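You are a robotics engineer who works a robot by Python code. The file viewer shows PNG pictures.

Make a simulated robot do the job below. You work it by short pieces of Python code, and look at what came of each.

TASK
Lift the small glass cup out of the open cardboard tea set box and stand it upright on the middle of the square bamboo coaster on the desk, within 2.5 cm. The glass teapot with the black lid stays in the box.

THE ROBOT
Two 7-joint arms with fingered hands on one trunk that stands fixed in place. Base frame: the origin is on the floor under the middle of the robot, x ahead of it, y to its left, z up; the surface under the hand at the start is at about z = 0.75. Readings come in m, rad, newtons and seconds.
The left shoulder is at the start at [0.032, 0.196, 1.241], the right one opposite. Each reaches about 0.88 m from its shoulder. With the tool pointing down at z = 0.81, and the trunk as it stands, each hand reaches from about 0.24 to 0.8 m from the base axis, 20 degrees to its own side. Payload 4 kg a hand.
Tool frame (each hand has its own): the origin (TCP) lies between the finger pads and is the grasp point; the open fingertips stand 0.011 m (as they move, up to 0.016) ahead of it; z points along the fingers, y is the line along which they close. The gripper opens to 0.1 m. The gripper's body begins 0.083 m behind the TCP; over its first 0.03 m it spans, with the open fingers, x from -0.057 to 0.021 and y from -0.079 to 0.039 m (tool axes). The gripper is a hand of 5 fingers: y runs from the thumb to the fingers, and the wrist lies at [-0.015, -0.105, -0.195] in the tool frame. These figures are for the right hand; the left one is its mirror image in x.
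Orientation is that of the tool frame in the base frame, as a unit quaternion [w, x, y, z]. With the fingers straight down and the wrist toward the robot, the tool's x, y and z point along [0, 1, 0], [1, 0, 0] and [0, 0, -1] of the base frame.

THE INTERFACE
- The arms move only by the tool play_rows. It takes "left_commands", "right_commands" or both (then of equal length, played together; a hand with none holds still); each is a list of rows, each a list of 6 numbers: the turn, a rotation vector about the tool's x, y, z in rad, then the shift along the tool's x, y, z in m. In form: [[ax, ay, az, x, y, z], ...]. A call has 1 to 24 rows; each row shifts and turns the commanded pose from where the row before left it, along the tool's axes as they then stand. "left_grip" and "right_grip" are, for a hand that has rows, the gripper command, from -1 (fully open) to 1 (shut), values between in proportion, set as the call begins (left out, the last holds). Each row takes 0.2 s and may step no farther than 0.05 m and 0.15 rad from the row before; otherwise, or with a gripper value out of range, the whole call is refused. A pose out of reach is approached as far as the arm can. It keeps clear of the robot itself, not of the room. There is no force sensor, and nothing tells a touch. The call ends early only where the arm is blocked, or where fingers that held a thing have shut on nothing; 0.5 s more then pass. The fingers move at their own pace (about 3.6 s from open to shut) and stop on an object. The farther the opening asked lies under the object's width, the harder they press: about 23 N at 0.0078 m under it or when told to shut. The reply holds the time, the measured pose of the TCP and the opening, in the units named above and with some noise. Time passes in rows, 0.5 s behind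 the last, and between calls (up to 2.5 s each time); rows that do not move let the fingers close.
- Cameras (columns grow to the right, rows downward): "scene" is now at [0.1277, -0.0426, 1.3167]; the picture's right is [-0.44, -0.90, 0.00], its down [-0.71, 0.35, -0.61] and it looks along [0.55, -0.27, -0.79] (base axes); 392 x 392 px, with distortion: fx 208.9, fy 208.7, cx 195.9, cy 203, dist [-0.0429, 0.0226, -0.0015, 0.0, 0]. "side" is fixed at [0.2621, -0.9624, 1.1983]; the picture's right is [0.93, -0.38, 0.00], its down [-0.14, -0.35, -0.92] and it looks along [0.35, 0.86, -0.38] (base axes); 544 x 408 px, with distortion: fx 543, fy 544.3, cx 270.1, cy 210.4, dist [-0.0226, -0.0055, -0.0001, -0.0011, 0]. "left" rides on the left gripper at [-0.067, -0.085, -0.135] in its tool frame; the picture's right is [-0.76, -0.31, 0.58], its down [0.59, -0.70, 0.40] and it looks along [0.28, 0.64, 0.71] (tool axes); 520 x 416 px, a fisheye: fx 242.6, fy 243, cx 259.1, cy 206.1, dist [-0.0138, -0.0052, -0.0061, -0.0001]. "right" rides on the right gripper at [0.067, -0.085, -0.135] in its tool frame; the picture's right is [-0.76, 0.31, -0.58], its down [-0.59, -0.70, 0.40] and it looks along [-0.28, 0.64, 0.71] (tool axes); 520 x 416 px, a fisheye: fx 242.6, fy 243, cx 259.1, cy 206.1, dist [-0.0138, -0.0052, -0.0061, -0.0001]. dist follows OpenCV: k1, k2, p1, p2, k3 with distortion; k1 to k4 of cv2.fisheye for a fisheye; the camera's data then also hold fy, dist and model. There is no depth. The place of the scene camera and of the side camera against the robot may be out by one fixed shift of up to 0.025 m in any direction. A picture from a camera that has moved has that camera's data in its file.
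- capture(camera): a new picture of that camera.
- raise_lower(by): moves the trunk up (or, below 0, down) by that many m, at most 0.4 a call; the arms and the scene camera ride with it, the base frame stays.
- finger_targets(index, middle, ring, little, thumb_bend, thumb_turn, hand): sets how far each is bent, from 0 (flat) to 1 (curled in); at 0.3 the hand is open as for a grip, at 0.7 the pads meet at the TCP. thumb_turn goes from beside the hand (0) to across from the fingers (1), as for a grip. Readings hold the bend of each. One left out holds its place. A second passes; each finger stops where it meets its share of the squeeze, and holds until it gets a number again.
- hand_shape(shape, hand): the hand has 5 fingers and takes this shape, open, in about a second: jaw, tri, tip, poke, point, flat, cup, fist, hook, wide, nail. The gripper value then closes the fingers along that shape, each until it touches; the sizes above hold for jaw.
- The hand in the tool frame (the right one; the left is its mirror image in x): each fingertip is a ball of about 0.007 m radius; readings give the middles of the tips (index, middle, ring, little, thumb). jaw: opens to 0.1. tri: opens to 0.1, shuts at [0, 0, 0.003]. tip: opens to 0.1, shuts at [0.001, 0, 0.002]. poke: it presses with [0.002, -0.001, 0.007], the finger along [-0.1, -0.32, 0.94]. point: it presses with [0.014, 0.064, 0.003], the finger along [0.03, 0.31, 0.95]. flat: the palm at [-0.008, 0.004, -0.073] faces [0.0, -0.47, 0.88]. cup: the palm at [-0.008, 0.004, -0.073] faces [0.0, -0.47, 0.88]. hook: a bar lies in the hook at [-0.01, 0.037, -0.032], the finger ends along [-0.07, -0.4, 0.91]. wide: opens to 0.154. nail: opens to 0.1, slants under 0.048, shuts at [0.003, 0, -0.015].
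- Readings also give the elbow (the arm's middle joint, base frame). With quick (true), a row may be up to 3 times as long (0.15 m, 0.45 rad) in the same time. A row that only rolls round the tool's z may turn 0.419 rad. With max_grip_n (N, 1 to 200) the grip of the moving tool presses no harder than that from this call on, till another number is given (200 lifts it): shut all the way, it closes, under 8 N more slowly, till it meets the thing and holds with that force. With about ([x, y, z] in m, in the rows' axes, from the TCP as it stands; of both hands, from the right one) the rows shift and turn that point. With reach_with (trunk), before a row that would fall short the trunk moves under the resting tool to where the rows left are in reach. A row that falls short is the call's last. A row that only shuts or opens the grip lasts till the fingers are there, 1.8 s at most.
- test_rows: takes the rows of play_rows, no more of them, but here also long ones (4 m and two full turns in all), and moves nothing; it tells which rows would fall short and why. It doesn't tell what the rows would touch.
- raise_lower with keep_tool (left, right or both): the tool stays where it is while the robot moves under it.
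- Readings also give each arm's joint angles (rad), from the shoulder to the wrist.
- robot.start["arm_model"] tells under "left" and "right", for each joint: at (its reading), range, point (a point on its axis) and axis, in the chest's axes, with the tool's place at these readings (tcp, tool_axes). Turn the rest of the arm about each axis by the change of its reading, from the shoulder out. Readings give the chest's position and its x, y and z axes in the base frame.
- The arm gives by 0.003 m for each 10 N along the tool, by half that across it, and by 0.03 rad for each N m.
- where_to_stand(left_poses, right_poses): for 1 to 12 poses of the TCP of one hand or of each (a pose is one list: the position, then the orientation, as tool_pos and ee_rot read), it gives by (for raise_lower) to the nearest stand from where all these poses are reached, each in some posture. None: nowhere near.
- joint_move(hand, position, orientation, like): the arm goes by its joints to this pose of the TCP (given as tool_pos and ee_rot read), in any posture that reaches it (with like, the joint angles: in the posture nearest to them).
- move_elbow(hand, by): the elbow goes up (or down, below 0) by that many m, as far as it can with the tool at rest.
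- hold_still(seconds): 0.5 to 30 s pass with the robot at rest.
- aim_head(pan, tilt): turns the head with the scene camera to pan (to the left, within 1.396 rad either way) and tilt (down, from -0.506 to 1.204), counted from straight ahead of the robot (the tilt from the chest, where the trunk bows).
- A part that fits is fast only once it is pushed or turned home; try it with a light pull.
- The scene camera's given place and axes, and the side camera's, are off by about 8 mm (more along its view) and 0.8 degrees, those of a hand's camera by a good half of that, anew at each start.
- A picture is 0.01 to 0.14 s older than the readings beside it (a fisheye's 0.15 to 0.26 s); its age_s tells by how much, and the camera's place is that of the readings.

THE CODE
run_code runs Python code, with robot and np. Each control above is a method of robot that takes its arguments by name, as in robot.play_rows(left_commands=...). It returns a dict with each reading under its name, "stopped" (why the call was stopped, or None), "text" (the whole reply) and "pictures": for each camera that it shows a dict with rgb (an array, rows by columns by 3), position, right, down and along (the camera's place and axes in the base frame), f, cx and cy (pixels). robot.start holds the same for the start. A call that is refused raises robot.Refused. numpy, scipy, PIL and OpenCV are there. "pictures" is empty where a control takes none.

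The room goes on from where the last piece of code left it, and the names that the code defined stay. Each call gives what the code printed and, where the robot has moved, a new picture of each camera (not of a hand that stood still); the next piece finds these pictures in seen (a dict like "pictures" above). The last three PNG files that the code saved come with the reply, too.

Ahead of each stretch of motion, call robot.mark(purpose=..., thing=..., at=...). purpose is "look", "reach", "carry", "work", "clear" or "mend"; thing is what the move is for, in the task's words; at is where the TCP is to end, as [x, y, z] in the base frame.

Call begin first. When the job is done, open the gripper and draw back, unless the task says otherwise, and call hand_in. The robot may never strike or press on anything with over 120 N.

Request:
begin()

```text
The code runs in /workdir/runs/start0.
time_s: 0.0
left_tool_pos: [0.5738, -0.0344, 1.0715]
left_ee_rot: [0.0, 0.708, 0.707, 0.0]
left_opening: 0.0997
left_shape: jaw
left_bend: [0.3, 0.3, 0.3, 0.3, 0.3, 0.98]
left_fingertips: [[-0.0058, 0.0552, -0.0005], [0.0102, 0.0566, 0.004], [0.0276, 0.0587, 0.0002], [0.0435, 0.0525, -0.0213], [0.0001, -0.0578, 0.003]]
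left_joint angles: [1.026, 0.038, -0.719, 1.677, 0.264, -1.904, 0.771]
left_elbow: [0.3302, 0.191, 1.0667]
right_tool_pos: [0.2788, -0.425, 1.0604]
right_ee_rot: [-0.001, 0.707, 0.707, 0.001]
right_opening: 0.0998
right_shape: jaw
right_bend: [0.3, 0.3, 0.3, 0.3, 0.3, 0.98]
right_fingertips: [[0.0064, 0.0552, 0.0004], [-0.0106, 0.0569, 0.0041], [-0.0282, 0.057, 0.0002], [-0.0426, 0.0527, -0.0209], [-0.0001, -0.0579, 0.0028]]
right_joint angles: [0.333, 2.524, -0.997, 2.449, 0.621, -0.009, 1.407]
right_elbow: [-0.0283, -0.4158, 1.4981]
trunk travel left (down, up): [-0.439, 0.308]
chest position: [0.0125, 0.0007, 1.2421]
chest axes: [[0.9992, -0.0001, -0.041], [0.0001, 1.0, 0.0001], [0.041, -0.0001, 0.9992]]
head pan, tilt: [-0.456, 0.913]
at 0 s; pictures: scene, right, left, side
```

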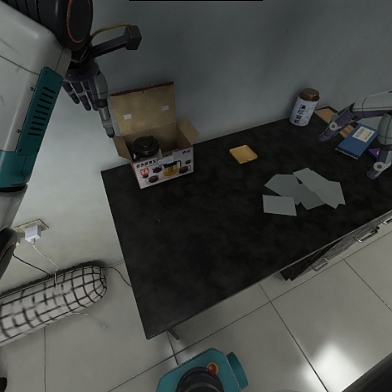

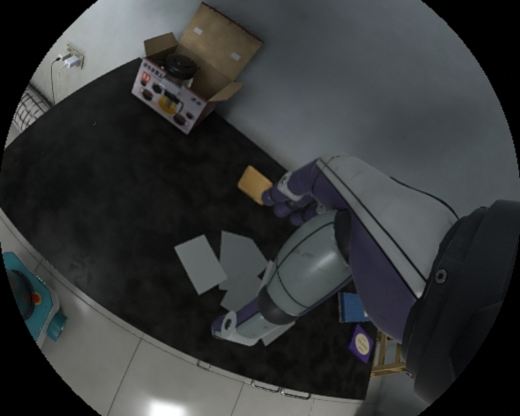

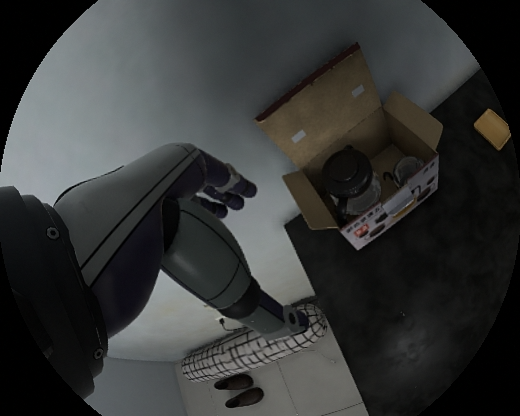

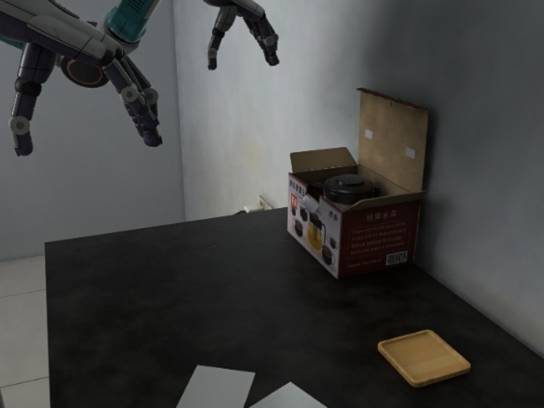

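```python
import cv2, json
from PIL import Image
S=robot.start
print(S.keys())
P=S['pictures']
for k,p in P.items():
    print(k,{a:(b if a!='rgb' else b.shape) for a,b in p.items()})
def crop(p,box,s,name):
    x0,y0,x1,y1=box
    im=p['rgb'][y0:y1,x0:x1]
    im=cv2.resize(im,None,fx=s,fy=s,interpolation=cv2.INTER_CUBIC)
    im=(255*(im/255.)**0.65).astype(np.uint8)
    Image.fromarray(im).save(name)
crop(P['left'],(250,30,520,270),4,'a.png')
crop(P['scene'],(95,70,275,200),6,'b.png')
crop(P['side'],(270,70,490,400),4,'c.png')
print(S['arm_model'])
```

```text
dict_keys(['stopped', 'text', 'time_s', 'left_tool_pos', 'left_ee_rot', 'left_opening', 'left_shape', 'left_bend', 'left_fingertips', 'left_joint angles', 'left_elbow', 'right_tool_pos', 'right_ee_rot', 'right_opening', 'right_shape', 'right_bend', 'right_fingertips', 'right_joint angles', 'right_elbow', 'trunk travel left (down, up)', 'chest position', 'chest axes', 'head pan, tilt', 'pictures', 'arm_model'])
scene {'position': array([ 0.1277, -0.0426,  1.3167]), 'right': array([-0.4399, -0.8981,  0.    ]), 'down': array([-0.7108,  0.3481, -0.6112]), 'along': array([ 0.5488, -0.2689, -0.7915]), 'f': 208.9, 'cx': 195.9, 'cy': 203.0, 'fy': 208.7, 'dist': array([-0.0429,  0.0226, -0.0015,  0.    ,  0.    ]), 'model': 'radial', 'age_s': 0.056, 'rgb': (392, 392, 3)}
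right {'position': array([ 0.1937, -0.3598,  1.1934]), 'right': array([ 0.3069, -0.7572,  0.5765]), 'down': array([-0.7038, -0.5884, -0.3982]), 'along': array([ 0.6407, -0.2835, -0.7134]), 'f': 242.6, 'cx': 259.1, 'cy': 206.1, 'fy': 243.0, 'dist': array([-0.0138, -0.0052, -0.0061, -0.0001]), 'model': 'fisheye', 'age_s': 0.237, 'rgb': (416, 520, 3)}
left {'position': array([ 0.4872, -0.1023,  1.2057]), 'right': array([-0.3066, -0.7572, -0.5767]), 'down': array([-0.704 ,  0.5882, -0.3979]), 'along': array([ 0.6406,  0.284 , -0.7134]), 'f': 242.6, 'cx': 259.1, 'cy': 206.1, 'fy': 243.0, 'dist': array([-0.0138, -0.0052, -0.0061, -0.0001]), 'model': 'fisheye', 'age_s': 0.251, 'rgb': (416, 520, 3)}
side {'position': array([ 0.2621, -0.9624,  1.1983]), 'right': array([ 0.9266, -0.3761,  0.    ]), 'down': array([-0.1432, -0.3528, -0.9247]), 'along': array([ 0.3477,  0.8568, -0.3807]), 'f': 543.0, 'cx': 270.1, 'cy': 210.4, 'fy': 544.3, 'dist': array([-0.0226, -0.0055, -0.0001, -0.0011,  0.    ]), 'model': 'radial', 'age_s': 0.05, 'rgb': (408, 544, 3)}
{'left': {'at': [1.0259, 0.0384, -0.7196, 1.67796, 0.26389, -1.90346, 0.77126], 'range': [[-1.15192, 2.96706], [-0.40143, 2.56563], [-2.56563, 2.56563], [0.03491, 2.51327], [-2.86234, 2.86234], [-2.00713, 2.00713], [-3.00197, 3.00197]], 'point': [[0.0196, 0.1254, 0.0003], [0.0196, 0.1964, 0.0002], [0.1076, 0.2003, -0.053], [0.3254, 0.1895, -0.1582], [0.3848, 0.1217, -0.1027], [0.4532, -0.0202, 0.0442], [0.488, -0.0202, 0.0017]], 'axis': [[0.0, -1.0, 0.0001], [0.518, 0.0001, 0.8554], [-0.8547, -0.0383, 0.5177], [-0.3167, -0.7516, -0.5786], [-0.3174, 0.6588, -0.6821], [-0.5389, -0.7172, -0.4419], [-0.6339, -0.0003, 0.7734]], 'slides': [False, False, False, False, False, False, False], 'tcp': [0.5662, -0.0352, -0.1463], 'tool_axes': [[-0.0004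, 1.0, 0.0001], [0.9992, 0.0004, 0.0407], [0.0407, 0.0001, -0.9992]]}, 'right': {'at': [0.33353, 2.52427, -0.99658, 2.44905, 0.62204, -0.00855, 1.40726], 'range': [[-1.15192, 2.96706], [-0.40143, 2.56563], [-2.56563, 2.56563], [0.03491, 2.51327], [-2.86234, 2.86234], [-2.00713, 2.00713], [-3.00197, 3.00197]], 'point': [[0.0196, -0.125, 0.0003], [0.0196, -0.196, 0.0003], [-0.008, -0.2556, 0.0796], [-0.0517, -0.4155, 0.2562], [0.0232, -0.4419, 0.1862], [0.16, -0.4401, 0.0198], [0.1949, -0.4401, -0.0227]], 'axis': [[0.0, -1.0, 0.0001], [-0.9448, 0.0, -0.3277], [-0.2672, -0.5788, 0.7705], [0.6903, 0.4429, 0.5721], [0.6349, 0.0083, -0.7725], [0.7631, -0.1625, 0.6255], [0.6339, -0.0001, -0.7734]], 'slides': [False, False, False, False, False, False, False], 'tcp': [0.2731, -0.4252, -0.1707], 'tool_axes': [[-0.0002, 1.0, -0.0003], [0.9992, 0.0002, 0.0408], [0.0408, -0.0003, -0.9992]]}}
at 0 s; pictures: a.png, b.png, c.png
```

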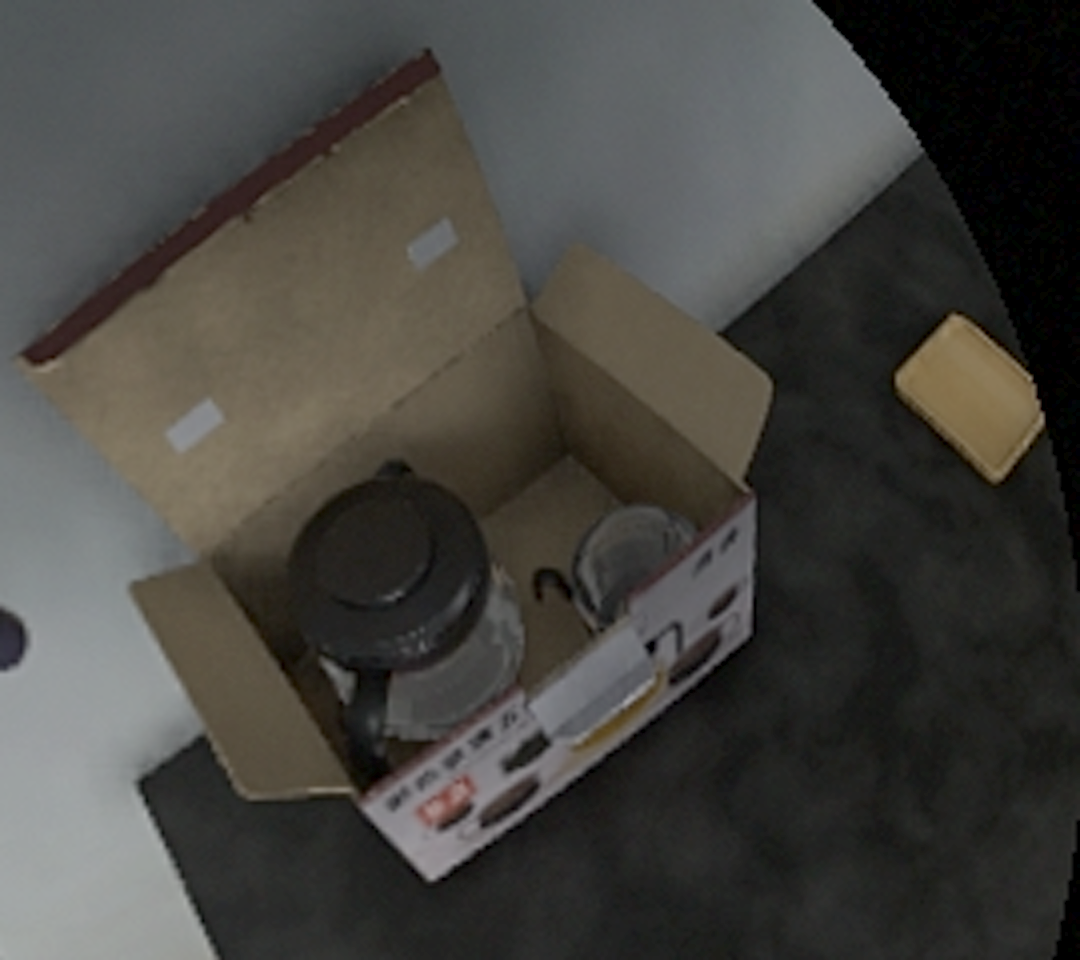

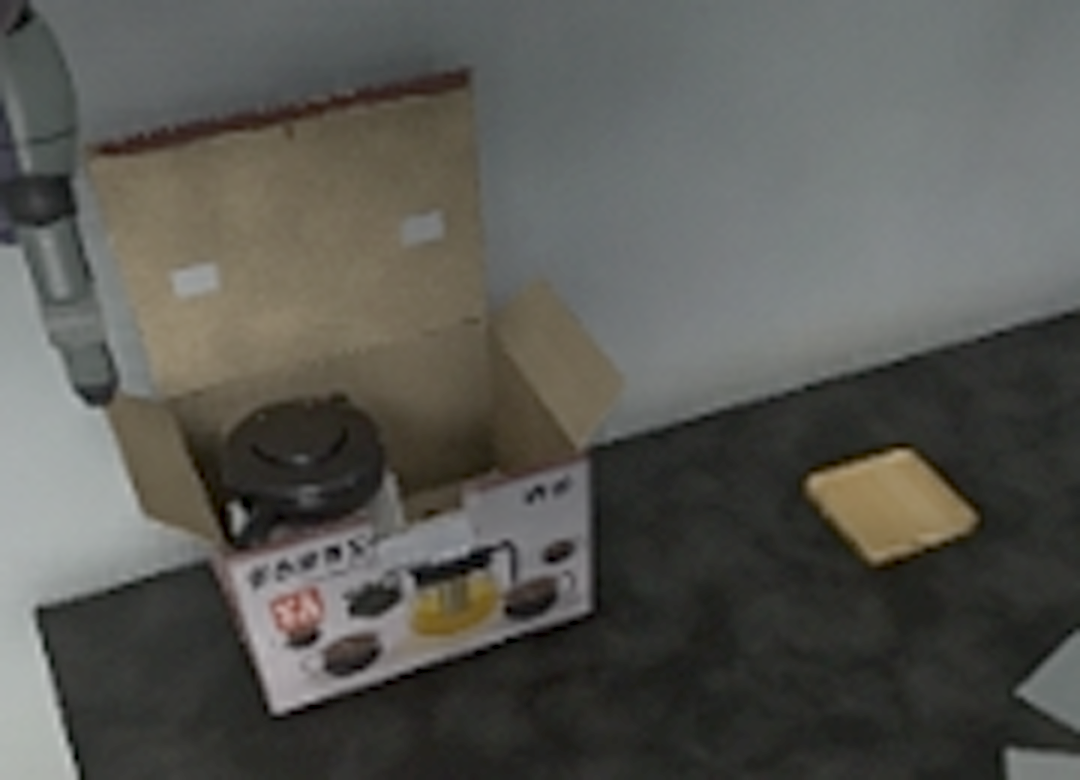

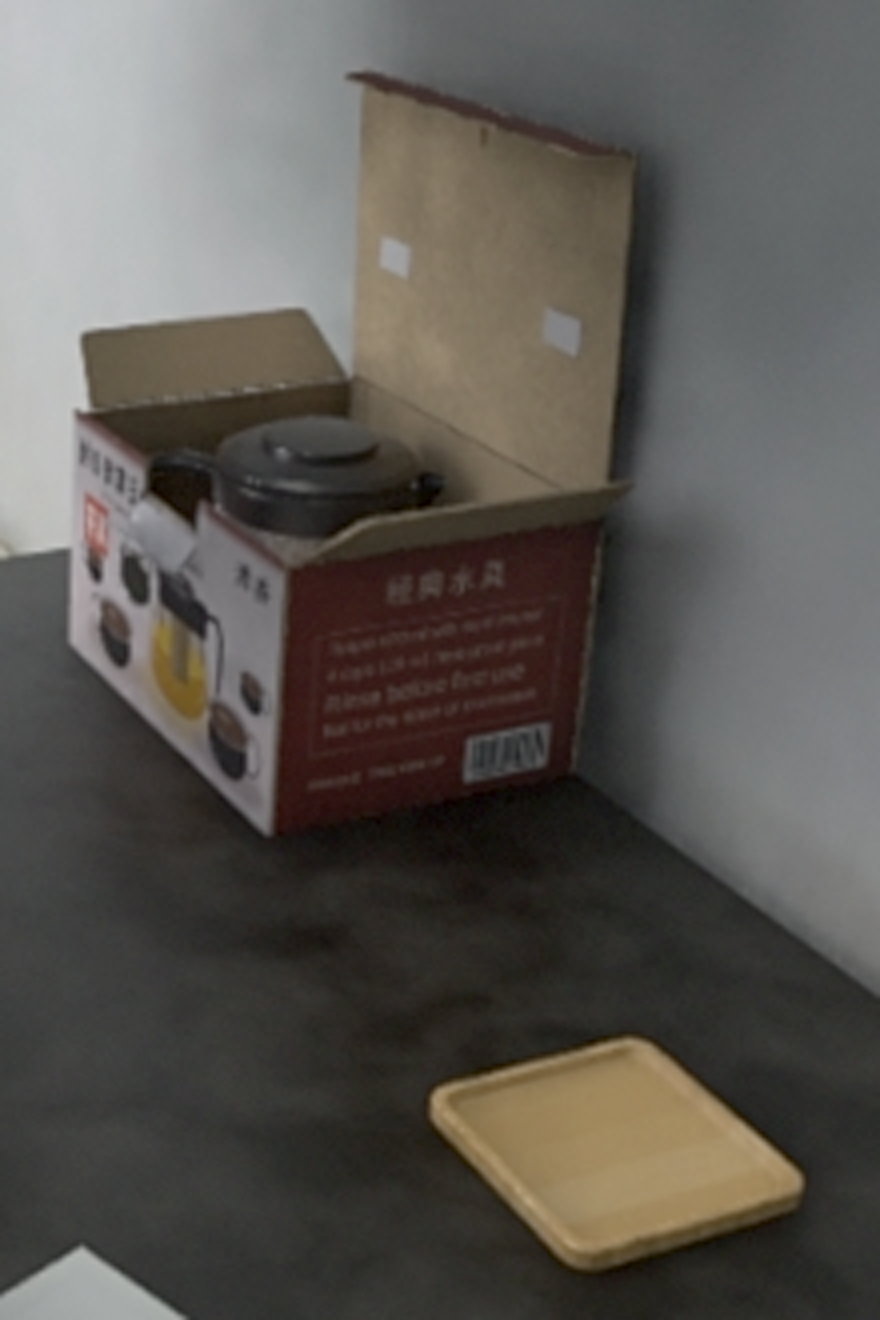

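```python
from scipy.spatial.transform import Rotation as Rot
from scipy.optimize import least_squares
def avg(cam,n=8):
    ps=[robot.capture(camera=cam)['pictures'][cam] for i in range(n)]
    p=dict(ps[-1]); p['rgb']=np.mean([q['rgb'].astype(float) for q in ps],0)
    for k in ['position','right','down','along']:
        p[k]=np.mean([q[k] for q in ps],0)
    return p
def crop(p,box,s,name,g=0.65,pts=None,lines=None,gain=1):
    x0,y0,x1,y1=box
    im=p['rgb'][y0:y1,x0:x1].astype(np.float32)
    im=np.clip(cv2.resize(im,None,fx=s,fy=s,interpolation=cv2.INTER_CUBIC)*gain,0,255)
    im=np.ascontiguousarray((255*(im/255.)**g).astype(np.uint8))
    def T(uv): return (int(round((uv[0]-x0+0.5)*s-0.5)),int(round((uv[1]-y0+0.5)*s-0.5)))
    if pts is not None:
        for uv in pts: cv2.circle(im,T(uv),3,(255,0,0),-1)
    if lines is not None:
        cols=[(0,255,0),(255,0,0),(0,200,255),(255,255,0),(255,0,255)]
        for j,L in enumerate(lines):
            for a,b in zip(L[:-1],L[1:]): cv2.line(im,T(a),T(b),cols[j%5],1,cv2.LINE_AA)
    Image.fromarray(im).save(name)
def un(box,s,uv): return np.array([(uv[0]+0.5)/s-0.5+box[0],(uv[1]+0.5)/s-0.5+box[1]])
def KM(p): return np.array([[p['f'],0,p['cx']],[0,p['fy'],p['cy']],[0,0,1.]])
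def RM(p): return np.stack([p['right'],p['down'],p['along']],1)
def ray(p,uv):
    a=np.array(uv,float).reshape(1,1,2)
    if p['model']=='fisheye': n=cv2.fisheye.undistortPoints(a,KM(p),np.array(p['dist'],float))
    else: n=cv2.undistortPoints(a,KM(p),np.array(p['dist'],float))
    d=RM(p)@np.array([*n.ravel(),1]); return d/np.linalg.norm(d)
def proj(p,X):
    X=np.atleast_2d(X); c=(X-p['position'])@RM(p)
    if p['model']=='fisheye':
        r=np.hypot(c[:,0],c[:,1]); th=np.arctan2(r,c[:,2]); k=p['dist']
        td=th*(1+k[0]*th**2+k[1]*th**4+k[2]*th**6+k[3]*th**8)
        return np.stack([p['f']*td*c[:,0]/r+p['cx'],p['fy']*td*c[:,1]/r+p['cy']],1)
    return cv2.projectPoints(c.reshape(-1,1,3),np.zeros(3),np.zeros(3),KM(p),np.array(p['dist'],float))[0].reshape(-1,2)
def onz(p,uv,z):
    d=ray(p,uv); return p['position']+d*(z-p['position'][2])/d[2]
def tri(obs):
    A=np.zeros((3,3));b=np.zeros(3)
    for p,uv in obs:
        d=ray(p,uv);M=np.eye(3)-np.outer(d,d);A+=M;b+=M@p['position']
    X=np.linalg.solve(A,b)
    return X,[np.round(proj(p,X)[0]-uv,1) for p,uv in obs]
A0={c:avg(c) for c in ['left','right','scene','side']}
np.set_printoptions(precision=4,suppress=True)
for c in A0: print(c,A0[c]['position'])
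crop(A0['left'],(320,85,450,255),7,'a.png')
crop(A0['right'],(120,0,290,220),6,'b.png')
crop(A0['left'],(370,140,440,200),14,'c.png',gain=1.5)
```

```text
left [ 0.4872 -0.1023  1.2057]
right [ 0.1937 -0.3598  1.1934]
scene [ 0.1277 -0.0426  1.3167]
side [ 0.2621 -0.9624  1.1983]
at 0 s; pictures: a.png, b.png, c.png
```

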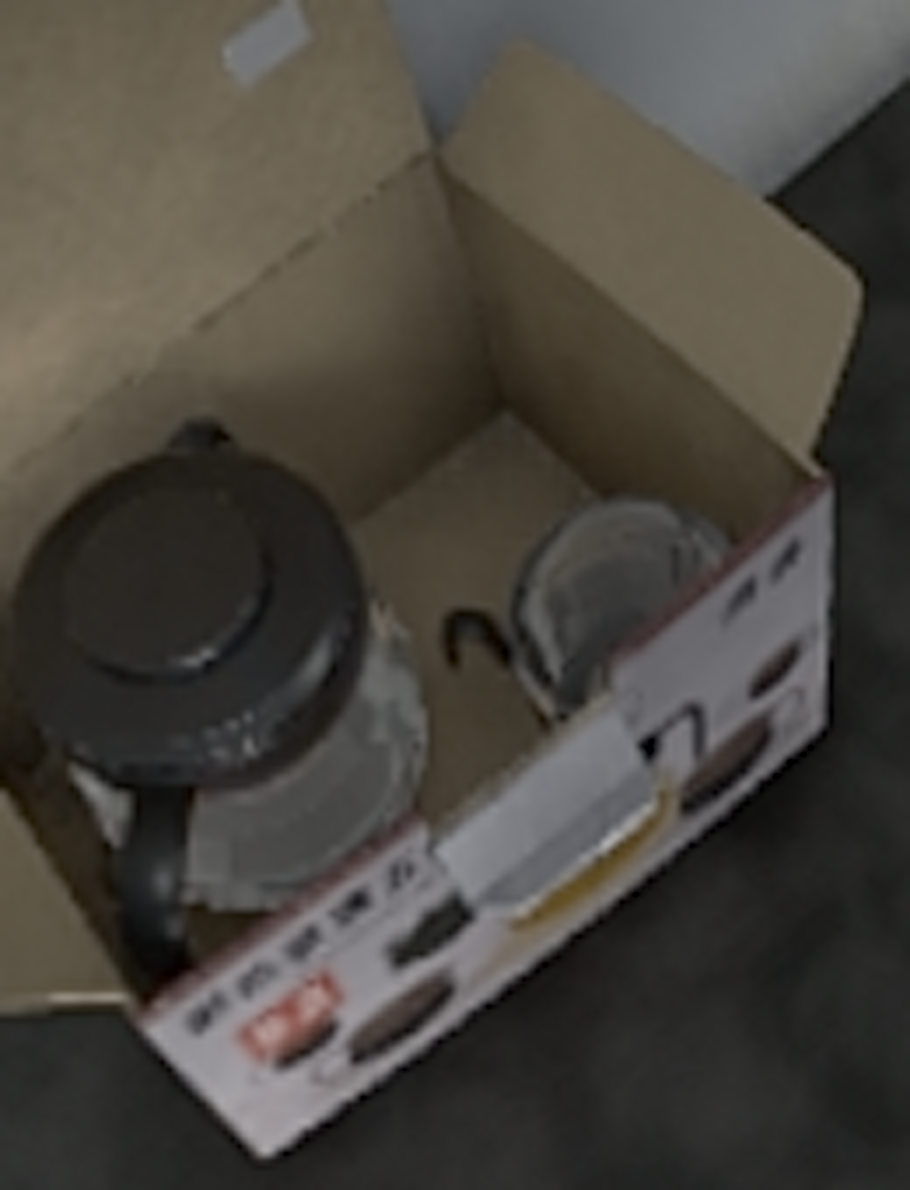

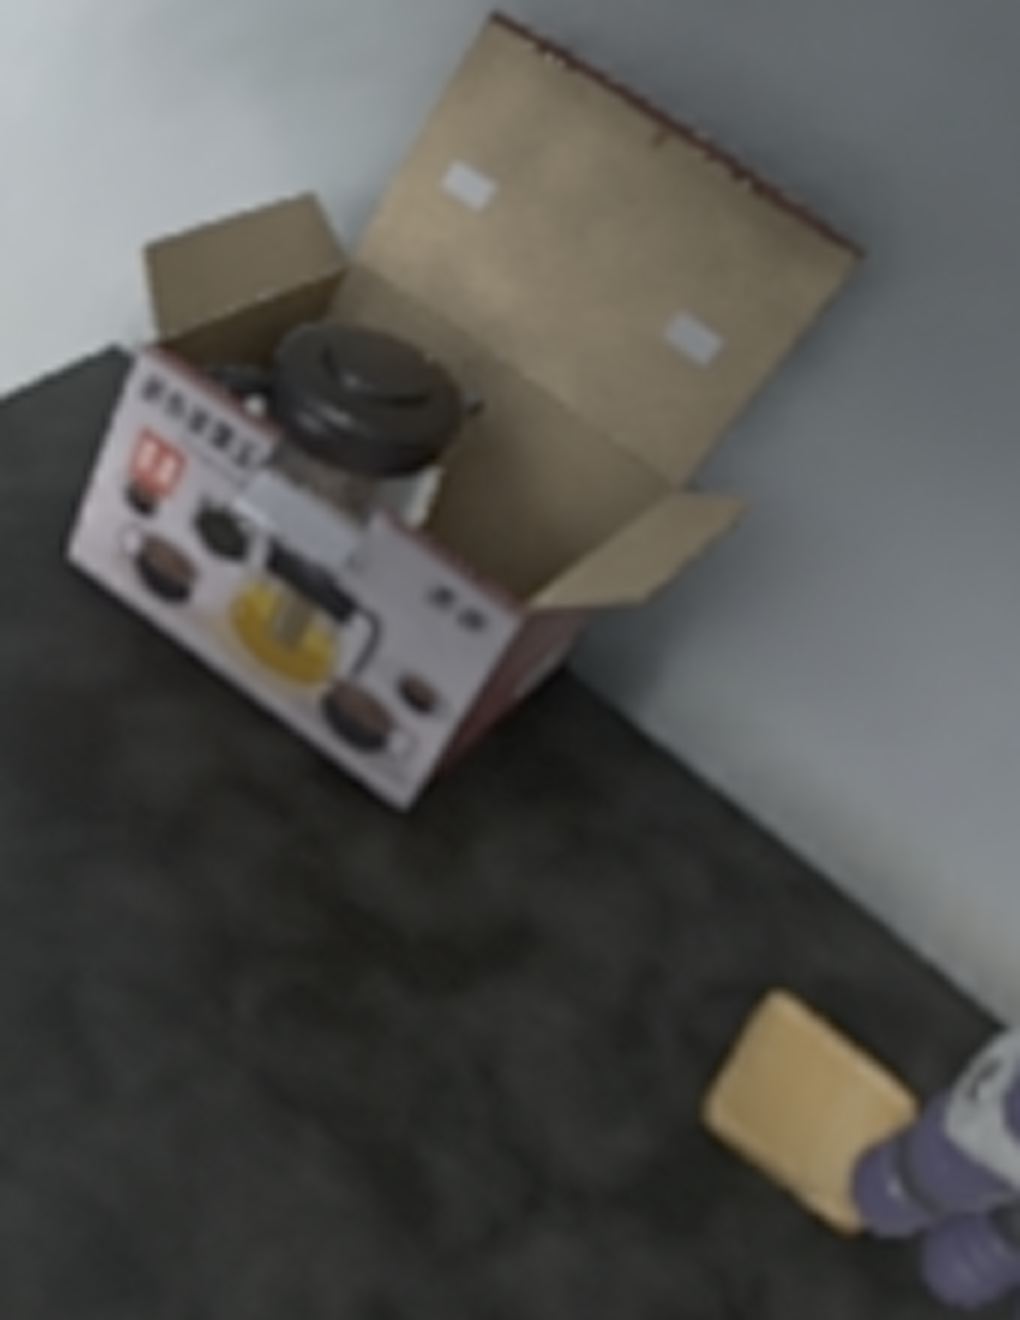

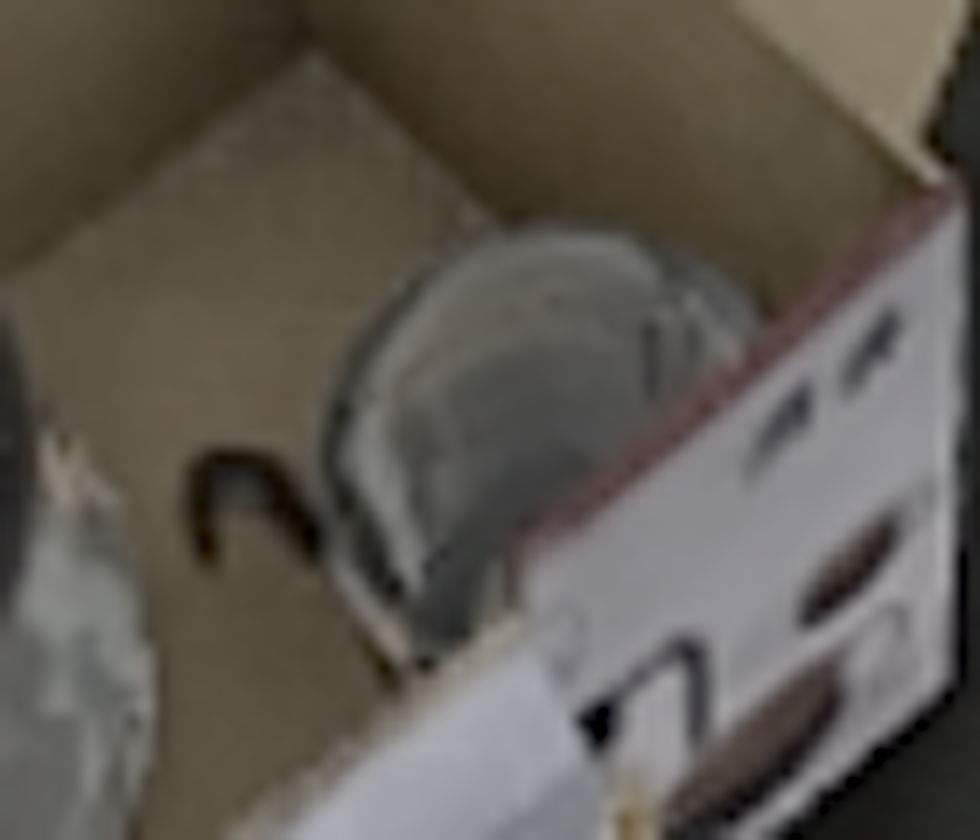

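```python
L4=lambda u,v:un((250,30),4,(u,v)); L7=lambda u,v:un((320,85),7,(u,v))
R6=lambda u,v:un((120,0),6,(u,v)); C6=lambda u,v:un((95,70),6,(u,v)); D4=lambda u,v:un((270,70),4,(u,v))
obs={
'FRT':{'left':L7(830,478),'right':R6(524,608),'scene':C6(590,452),'side':D4(290,566)},
'FLT':{'left':L7(138,1018),'right':R6(143,345),'scene':C6(221,553),'side':D4(76,410)},
'FRB':{'left':L7(828,728),'right':R6(405,812),'scene':C6(594,610),'side':D4(272,838)},
'FLB':{'left':L7(262,1162),'right':R6(67,553),'scene':C6(274,716),'side':D4(69,642)},
'BRT':{'left':L7(436,150),'right':R6(682,487),'scene':C6(489,319)},
'BLT':{'left':L4(205,556),'right':R6(352,265),'scene':C6(163,400),'side':D4(353,376)},
'tapeR':{'left':L4(432,243),'right':R6(693,339),'scene':C6(423,229),'side':D4(562,331)},
'tapeL':{'left':L4(195,426),'right':R6(469,186),'scene':C6(196,280),'side':D4(395,258)},
'lidR':{'left':L4(441,72),'right':R6(862,254),'scene':C6(471,80),'side':D4(637,155)},
'flapRb':{'left':L7(520,36),'right':R6(750,502),'scene':C6(543,279),'side':D4(634,482)},
'flapRf':{'left':L7(866,282),'right':R6(642,600),'scene':C6(626,380),'side':D4(362,518)},
'desk':{'left':L4(137,783),'right':R6(117,343),'scene':C6(36,608)},
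'cBL':{'left':L4(955,312),'right':R6(778,988),'scene':C6(908,445),'side':D4(641,1037)},
'cFL':{'left':L4(894,378),'right':R6(702,1110),'scene':C6(804,480),'side':D4(431,1093)},
'cFR':{'left':L4(997,480),'scene':C6(872,562),'side':D4(578,1255)},
'cBR':{'scene':C6(980,514),'side':D4(803,1178)},
'potTop':{'left':L7(165,578),'right':R6(378,358),'scene':C6(300,432),'side':D4(318,436)},
}
for k,o in obs.items():
    X,e=tri([(A0[c],uv) for c,uv in o.items()]); print(k,X,e)
def adj(p,d):
    q=dict(p); R=Rot.from_rotvec(d[3:]).as_matrix()
    q['position']=p['position']+d[:3]
    for k in ['right','down','along']: q[k]=R@p[k]
    return q
cams=['left','right','scene','side']; names=list(obs)
X0=np.array([tri([(A0[c],uv) for c,uv in obs[k].items()])[0] for k in names])
def res(v):
    D=v[:24].reshape(4,6); X=v[24:].reshape(-1,3); r=[]
    Q={c:adj(A0[c],D[i]) for i,c in enumerate(cams)}
    for k,x in zip(names,X):
        for c,uv in obs[k].items(): r+=list((proj(Q[c],x)[0]-uv)/0.6)
    for i,c in enumerate(cams):
        sp,sr=(0.003,0.005) if i<2 else (0.012,0.009)
        r+=list(D[i,:3]/sp)+list(D[i,3:]/sr)
    zs=[X[names.index(k),2] for k in ['FRB','FLB','desk']]
    r+=list((np.array(zs)-np.mean(zs))/0.001)
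    zs=[X[names.index(k),2] for k in ['cBL','cFL','cFR','cBR']]
    r+=list((np.array(zs)-np.mean(zs))/0.001)
    return np.array(r)
s=least_squares(res,np.r_[np.zeros(24),X0.ravel()],loss='soft_l1')
D=s.x[:24].reshape(4,6); print(D)
XX=dict(zip(names,s.x[24:].reshape(-1,3)))
for k in XX: print(k,XX[k])
Q={c:adj(A0[c],D[i]) for i,c in enumerate(cams)}
print(np.std(s.fun))
```

```text
FRT [ 0.6506 -0.2812  0.8734] [array([ 0.2, -3.8]), array([ 5.9, -2.3]), array([-1.7,  3.5]), array([-5.2,  2.2])]
FLT [ 0.6521 -0.0763  0.8734] [array([ 0.5, -3. ]), array([ 5.8, -5.1]), array([0.1, 4.8]), array([-3.5,  1.9])]
FRB [ 0.6481 -0.283   0.7539] [array([ 0.7, -3. ]), array([ 4.7, -3.2]), array([-1.1,  3. ]), array([-5. ,  2.5])]
FLB [ 0.6496 -0.0759  0.7542] [array([ 1.3, -2.3]), array([ 4.4, -4.1]), array([-0.5,  3.2]), array([-3.7,  2. ])]
BRT [ 0.7879 -0.2791  0.8797] [array([ 2.1, -1.2]), array([ 3.5, -2.5]), array([-1.2,  3.6])]
BLT [ 0.8    -0.0794  0.8728] [array([ 0.3, -2.4]), array([ 5.5, -3.7]), array([-0.4,  4.4]), array([-3.3,  2.2])]
tapeR [ 0.7976 -0.2454  0.9409] [array([ 0.5, -2.3]), array([ 5.8, -2.3]), array([-1.6,  3.9]), array([-3.5,  2.6])]
tapeL [ 0.798  -0.1139  0.9408] [array([ 0.8, -2.8]), array([ 5.7, -3.2]), array([-1.2,  4.6]), array([-3.2,  2.1])]
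lidR [ 0.7955 -0.2807  1.0175] [array([-2. , -5.6]), array([ 5.5, -1.1]), array([-2.,  4.]), array([-5.3,  5.1])]
flapRb [ 0.7869 -0.3137  0.8992] [array([ 0.5, -1.7]), array([ 6., -2.]), array([-1.8,  3.4]), array([-4. ,  2.8])]
flapRf [ 0.6648 -0.3124  0.9015] [array([ 0.4, -2.9]), array([ 5.6, -3.3]), array([-1.2,  3.7]), array([-3.9,  2.9])]
desk [0.7911 0.0331 0.7603] [array([ 2. , -0.5]), array([ 3.6, -4.2]), array([0.2, 4.3])]
cBL [ 0.6599 -0.4916  0.8024] [array([1.7, 5.8]), array([16.7,  4.7]), array([-7.1,  3.4]), array([-10.1,  -6.5])]
cFL [ 0.6528 -0.4545  0.7614] [array([10.2, 12.1]), array([  8.6, -15. ]), array([1.9, 9.4]), array([18.2, -8.2])]
cFR [ 0.6371 -0.5034  0.7201] [array([-3.9, -8.7]), array([1.1, 2.2]), array([-10.2,   1. ])]
cBR [ 0.6487 -0.5751  0.7758] [array([-1.7, -6.8]), array([-17.5,  17.7])]
potTop [ 0.7439 -0.1418  0.8699] [array([ 0.7, -2.2]), array([ 5.9, -2.8]), array([-1.3,  3.7]), array([-3.9,  1.9])]
[[-0.001   0.0003 -0.0015 -0.0015  0.0037  0.0004]
 [ 0.0021 -0.0011  0.0039  0.0072 -0.0061 -0.0049]
 [-0.0077  0.0034 -0.017  -0.0047  0.0001  0.0142]
 [-0.0064  0.0125 -0.008   0.0009  0.0046  0.0002]]
FRT [ 0.6455 -0.2768  0.8706]
FLT [ 0.6467 -0.0732  0.8704]
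FRB [ 0.6429 -0.2784  0.7524]
FLB [ 0.6444 -0.0722  0.7522]
BRT [ 0.7901 -0.2764  0.8741]
BLT [ 0.7934 -0.0761  0.8702]
tapeR [ 0.7908 -0.2407  0.9382]
tapeL [ 0.7918 -0.11    0.9376]
lidR [ 0.7885 -0.2773  1.0152]
flapRb [ 0.7805 -0.3083  0.8968]
flapRf [ 0.659  -0.3076  0.8994]
desk [0.7943 0.0389 0.7522]
cBL [ 0.6613 -0.4881  0.7866]
cFL [ 0.6091 -0.4543  0.7576]
cFR [ 0.6272 -0.5103  0.7285]
cBR [ 0.6883 -0.5375  0.7583]
potTop [ 0.7385 -0.1381  0.8669]
7.012803957851731
at 0 s; pictures: none, as the robot has not moved
```

```python
cobs={k:obs.pop(k) for k in ['cBL','cFL','cFR','cBR']}
obs.pop('lidR')
names=list(obs)
X0=np.array([XX[k] for k in names])
def res(v):
    D=v[:24].reshape(4,6); X=v[24:].reshape(-1,3); r=[]
    Q={c:adj(A0[c],D[i]) for i,c in enumerate(cams)}
    for k,x in zip(names,X):
        for c,uv in obs[k].items(): r+=list((proj(Q[c],x)[0]-uv)/0.6)
    for i,c in enumerate(cams):
        sp,sr=(0.003,0.005) if i<2 else (0.014,0.009)
        r+=list(D[i,:3]/sp)+list(D[i,3:]/sr)
    zs=[X[names.index(k),2] for k in ['FRB','FLB','desk']]
    r+=list((np.array(zs)-np.mean(zs))/0.001)
    return np.array(r)
s=least_squares(res,np.r_[np.zeros(24),X0.ravel()])
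D=s.x[:24].reshape(4,6); print(D)
XX=dict(zip(names,s.x[24:].reshape(-1,3)))
for k in XX: print(k,XX[k])
Q={c:adj(A0[c],D[i]) for i,c in enumerate(cams)}
print(np.std(s.fun))
for k,o in cobs.items():
    for c,uv in o.items(): print(k,c,onz(Q[c],uv,0.76))
print('floor corner',onz(Q['left'],L7(505,410),0.755))
L14=lambda u,v:un((370,140),14,(u,v))
rim=[(325,470),(340,385),(400,300),(480,240),(570,225),(660,245),(740,295),(345,545)]
def circ(X):
    A=np.c_[2*X[:,:2],np.ones(len(X))]; b=(X[:,:2]**2).sum(1); s=np.linalg.lstsq(A,b,rcond=None)[0]
    r=np.sqrt(s[2]+s[0]**2+s[1]**2); return s[:2],r,np.std(np.linalg.norm(X[:,:2]-s[:2],axis=1))
for z in [0.79,0.8,0.81,0.82]:
    X=np.array([onz(Q['left'],L14(*q),z) for q in rim]); print(z,circ(X),onz(Q['left'],L14(205,465),z-0.008))
```

```text
[[-0.0003  0.0006 -0.0028 -0.0011  0.0021  0.0022]
 [ 0.0012 -0.0011  0.0037  0.0061 -0.0058 -0.0052]
 [-0.0072  0.0068 -0.0174 -0.0057  0.0011  0.0118]
 [-0.0127  0.0031 -0.0031 -0.0027  0.0043 -0.002 ]]
FRT [ 0.6479 -0.2766  0.8678]
FLT [ 0.6486 -0.072   0.8676]
FRB [ 0.6454 -0.2786  0.7477]
FLB [ 0.6467 -0.0709  0.7478]
BRT [ 0.7939 -0.2766  0.871 ]
BLT [ 0.7971 -0.0748  0.8671]
tapeR [ 0.7945 -0.2405  0.936 ]
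tapeL [ 0.795  -0.109   0.9354]
flapRb [ 0.7845 -0.3089  0.8942]
flapRf [ 0.6613 -0.3077  0.8968]
desk [0.7981 0.0411 0.7477]
potTop [ 0.7415 -0.1373  0.864 ]
0.552738925316413
cBL left [ 0.6899 -0.543   0.76  ]
cBL right [ 0.6908 -0.4595  0.76  ]
cBL scene [ 0.6924 -0.5448  0.76  ]
cBL side [ 0.6861 -0.4658  0.76  ]
cFL left [ 0.6898 -0.4608  0.76  ]
cFL right [ 0.6016 -0.4565  0.76  ]
cFL scene [ 0.6895 -0.4578  0.76  ]
cFL side [ 0.6025 -0.4649  0.76  ]
cFR left [ 0.6039 -0.4567  0.76  ]
cFR scene [ 0.5993 -0.4544  0.76  ]
cFR side [ 0.5998 -0.5492  0.76  ]
cBR scene [ 0.6092 -0.5464  0.76  ]
cBR side [ 0.6857 -0.547   0.76  ]
floor corner [ 0.7936 -0.2736  0.755 ]
0.79 (array([ 0.6929, -0.2438]), np.float64(0.03537921210686255), np.float64(0.0004497410785322518)) [ 0.7309 -0.2044  0.782 ]
0.8 (array([ 0.6879, -0.2404]), np.float64(0.034522428822975355), np.float64(0.0004388496364900604)) [ 0.7251 -0.2019  0.792 ]
0.81 (array([ 0.6829, -0.2369]), np.float64(0.03366564553910068), np.float64(0.0004279581944478816)) [ 0.7193 -0.1995  0.802 ]
0.82 (array([ 0.678 , -0.2335]), np.float64(0.03280886225522471), np.float64(0.0004170667524056888)) [ 0.7135 -0.1971  0.812 ]
at 0 s; pictures: none, as the robot has not moved
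```

```python
crop(A0['side'],(0,0,300,170),4,'a.png',g=0.55)
crop(A0['scene'],(125,125,205,185),12,'b.png')
crop(A0['right'],(190,130,520,416),3,'c.png',g=0.55)
def pose(r,h='right'):
    q=r[h+'_ee_rot']; return np.array(r[h+'_tool_pos'],float),Rot.from_quat([q[1],q[2],q[3],q[0]]).as_matrix()
for h in ['right','left']:
    p,R=pose(S,h)
    T=p+np.array(S[h+'_fingertips'])@R.T
    print(h,'side',(proj(Q['side'],T)+.5)*4-.5)
p,R=pose(S); T=p+np.array(S['right_fingertips'])@R.T
print((proj(Q['right'],T)-[190,130]+.5)*3-.5,(proj(A0['right'],T)-[190,130]+.5)*3-.5)
```

```text
right side [[580.2903 524.4473]
 [601.1299 554.7311]
 [614.1021 556.8111]
 [599.6315 483.8174]
 [ 95.0495 589.6878]]
left side [[1091.6181  238.0893]
 [1081.0386  244.0223]
 [1070.9767  230.7472]
 [1045.374   179.3933]
 [ 843.374   258.2392]]
[[233.4605 197.8439]
 [271.1538 234.2166]
 [322.7808 263.199 ]
 [405.4303 275.1302]
 [ 94.6544 599.1427]] [[246.7783 189.5058]
 [283.848  226.7424]
 [335.2393 256.4891]
 [418.576  268.9849]
 [106.7278 593.2946]]
at 0 s; pictures: a.png, b.png, c.png
```

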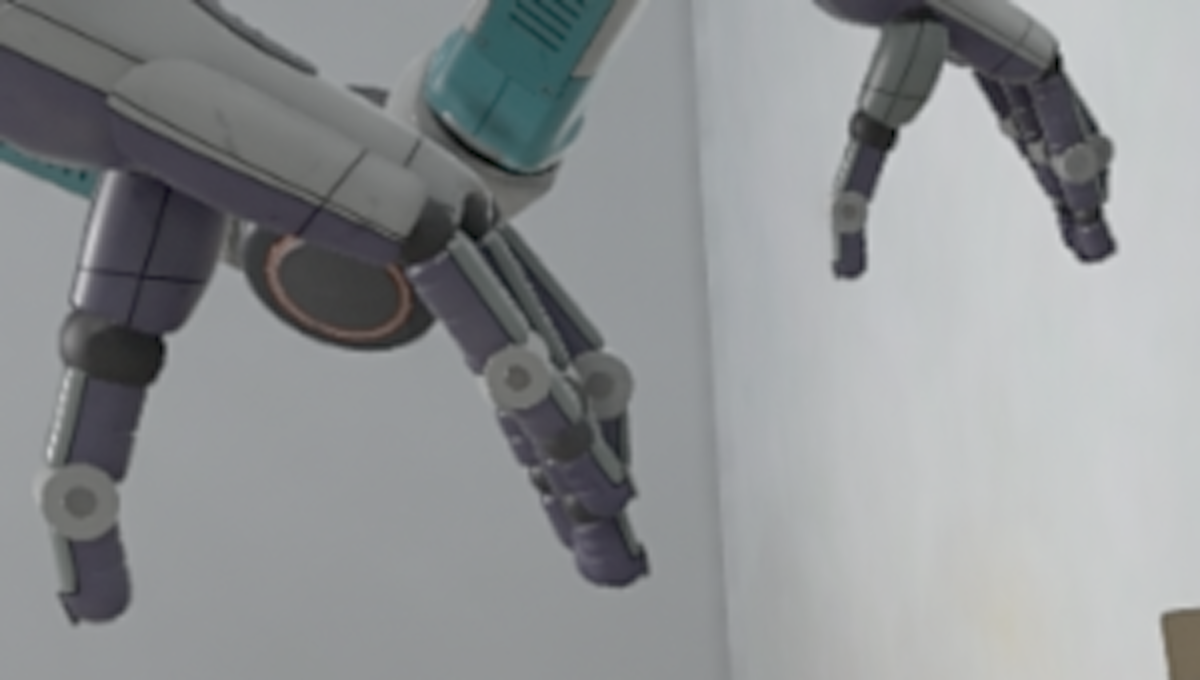

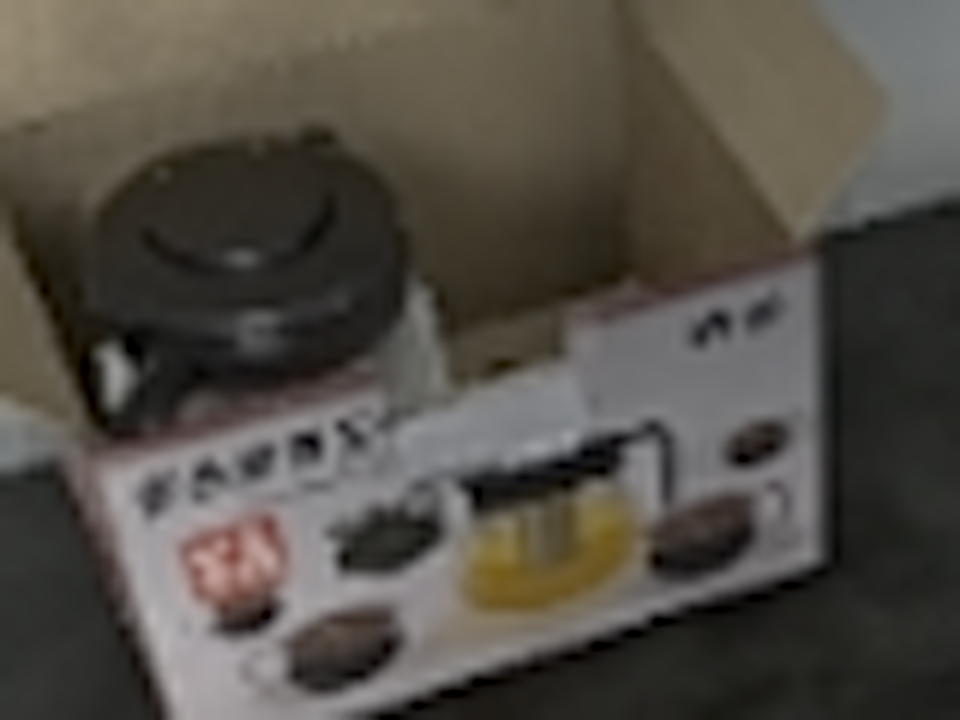

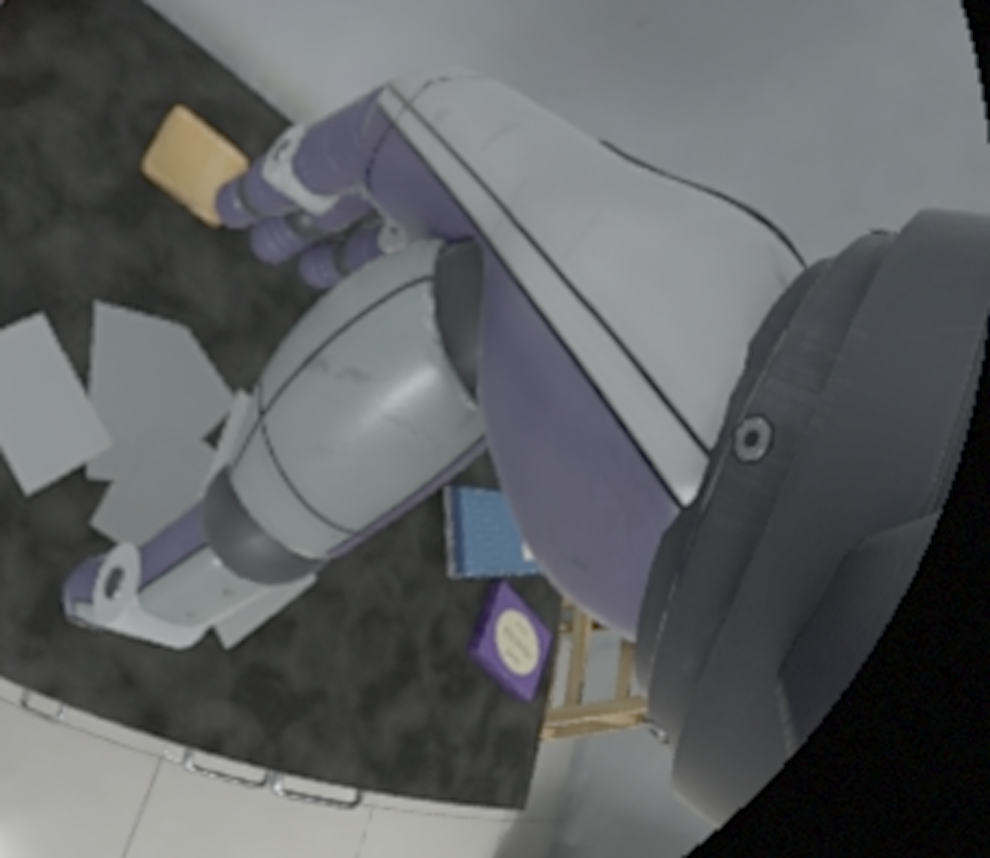

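```python
p,R=pose(S)
def ontool(cam,uv,x):
    o=R.T@(cam['position']-p); d=R.T@ray(cam,uv); return o+d*(x-o[0])/d[0]
S4=lambda u,v:un((0,0),4,(u,v))
for n,uv,x in [('th tip',(98,590),0),('th ip',(80,501),0),('th mcp',(113,345),0),('th base',(160,195),0),('th base back',(98,175),0),('th base front',(228,215),0),('lit mcp',(425,235),-0.045),('lit pip',(517,378),-0.051),('lit dip',(570,440),-0.045),('lit tip',(602,487),-0.043),('ring mcp',(470,212),-0.028),('ring pip',(603,385),-0.036),('ring tip',(612,558),-0.028),('palm low',(115,130),-0.05),('palm top',(170,62),-0.05),('wrist low',(60,160),-0.02)]:
    print(n,ontool(Q['side'],S4(*uv),x))
C12=lambda u,v:un((125,125),12,(u,v))
print('handle',tri([(Q['left'],L14(215,465)),(Q['scene'],C12(512,364))]))
lid=[(15,620),(50,530),(120,465),(200,450),(280,470),(340,530),(365,610)]
for z in [0.845,0.85,0.855]:
    print(z,circ(np.array([onz(Q['left'],L7(*q),z) for q in lid])))
def ring(c,r,z,n=60):
    a=np.linspace(0,2*np.pi,n); return np.c_[c[0]+r*np.cos(a),c[1]+r*np.sin(a),np.full(n,z)]
pc=XX['potTop'][:2]
Ls=[ring(pc,0.043,0.85),ring(pc,0.052,0.79),ring((0.686,-0.239),0.034,0.804),ring((0.686,-0.239),0.025,0.755)]
crop(A0['left'],(310,115,450,255),7,'a.png',lines=[proj(Q['left'],l) for l in Ls])
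crop(A0['side'],(280,140,430,290),6,'b.png',lines=[proj(Q['side'],l) for l in Ls])
R0=np.array([[0,1,0],[1,0,0],[0,0,-1.]]).T
def ori(yaw,roll,pitch=0):
    # roll>0: little-finger side goes up ; pitch>0: wrist goes up
    return Rot.from_euler('z',yaw,degrees=True).as_matrix()@R0@Rot.from_euler('y',-roll,degrees=True).as_matrix()@Rot.from_euler('x',pitch,degrees=True).as_matrix()
def quat(R):
    q=Rot.from_matrix(R).as_quat(); return [q[3],q[0],q[1],q[2]]
print(ori(15,20))
for poses in [[[0.72,-0.23,0.79]+quat(ori(15,20)),[0.72,-0.23,0.98]+quat(ori(15,20)),[0.68,-0.50,0.79]+quat(ori(0,20))]]:
    print(robot.where_to_stand(right_poses=poses)['text'])
def seg(p0,R0_,p1,R1):
    return list(Rot.from_matrix(R0_.T@R1).as_rotvec())+list(R0_.T@(p1-p0))
W=[(p,R),(np.array([0.70,-0.235,0.96]),ori(15,20)),(np.array([0.72,-0.23,0.79]),ori(15,20)),(np.array([0.72,-0.23,0.96]),ori(15,20)),(np.array([0.68,-0.50,0.96]),ori(0,20)),(np.array([0.68,-0.50,0.79]),ori(0,20))]
print(robot.test_rows(right_commands=[seg(*a,*b) for a,b in zip(W[:-1],W[1:])])['text'])
```

```text
th tip [ 0.     -0.0573  0.0029]
th ip [ 0.     -0.0578 -0.018 ]
th mcp [ 0.     -0.0453 -0.0522]
th base [ 0.     -0.0307 -0.0839]
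th base back [ 0.     -0.0427 -0.0887]
th base front [ 0.     -0.0172 -0.079 ]
lit mcp [-0.045   0.0202 -0.0778]
lit pip [-0.051   0.0355 -0.0476]
lit dip [-0.045   0.0466 -0.0319]
lit tip [-0.043   0.0531 -0.0202]
ring mcp [-0.028   0.0321 -0.0801]
ring pip [-0.036   0.0565 -0.0418]
ring tip [-0.028   0.0565  0.0005]
palm low [-0.05   -0.037  -0.1015]
palm top [-0.05   -0.025  -0.1138]
wrist low [-0.02   -0.049  -0.0938]
handle (array([ 0.7223, -0.2045,  0.795 ]), [array([ 0.9, -0.7]), array([-0.6,  0.2])])
0.845 (array([ 0.7474, -0.1386]), np.float64(0.04812599674703347), np.float64(0.0016466111225058857))
0.85 (array([ 0.7438, -0.138 ]), np.float64(0.047453715817215594), np.float64(0.001623609307866793))
0.855 (array([ 0.7401, -0.1375]), np.float64(0.0467814348873959), np.float64(0.0016006074932278427))
[[-0.2432  0.9659  0.0885]
 [ 0.9077  0.2588 -0.3304]
 [-0.342   0.     -0.9397]]
by: -0.3
every row is in reach
right fingertips at the last pose, as now bent (base frame): [[0.735, -0.495, 0.787], [0.737, -0.513, 0.789], [0.737, -0.527, 0.799], [0.733, -0.534, 0.824], [0.622, -0.502, 0.787]]
at 0 s; pictures: scene, side, a.png, b.png
```

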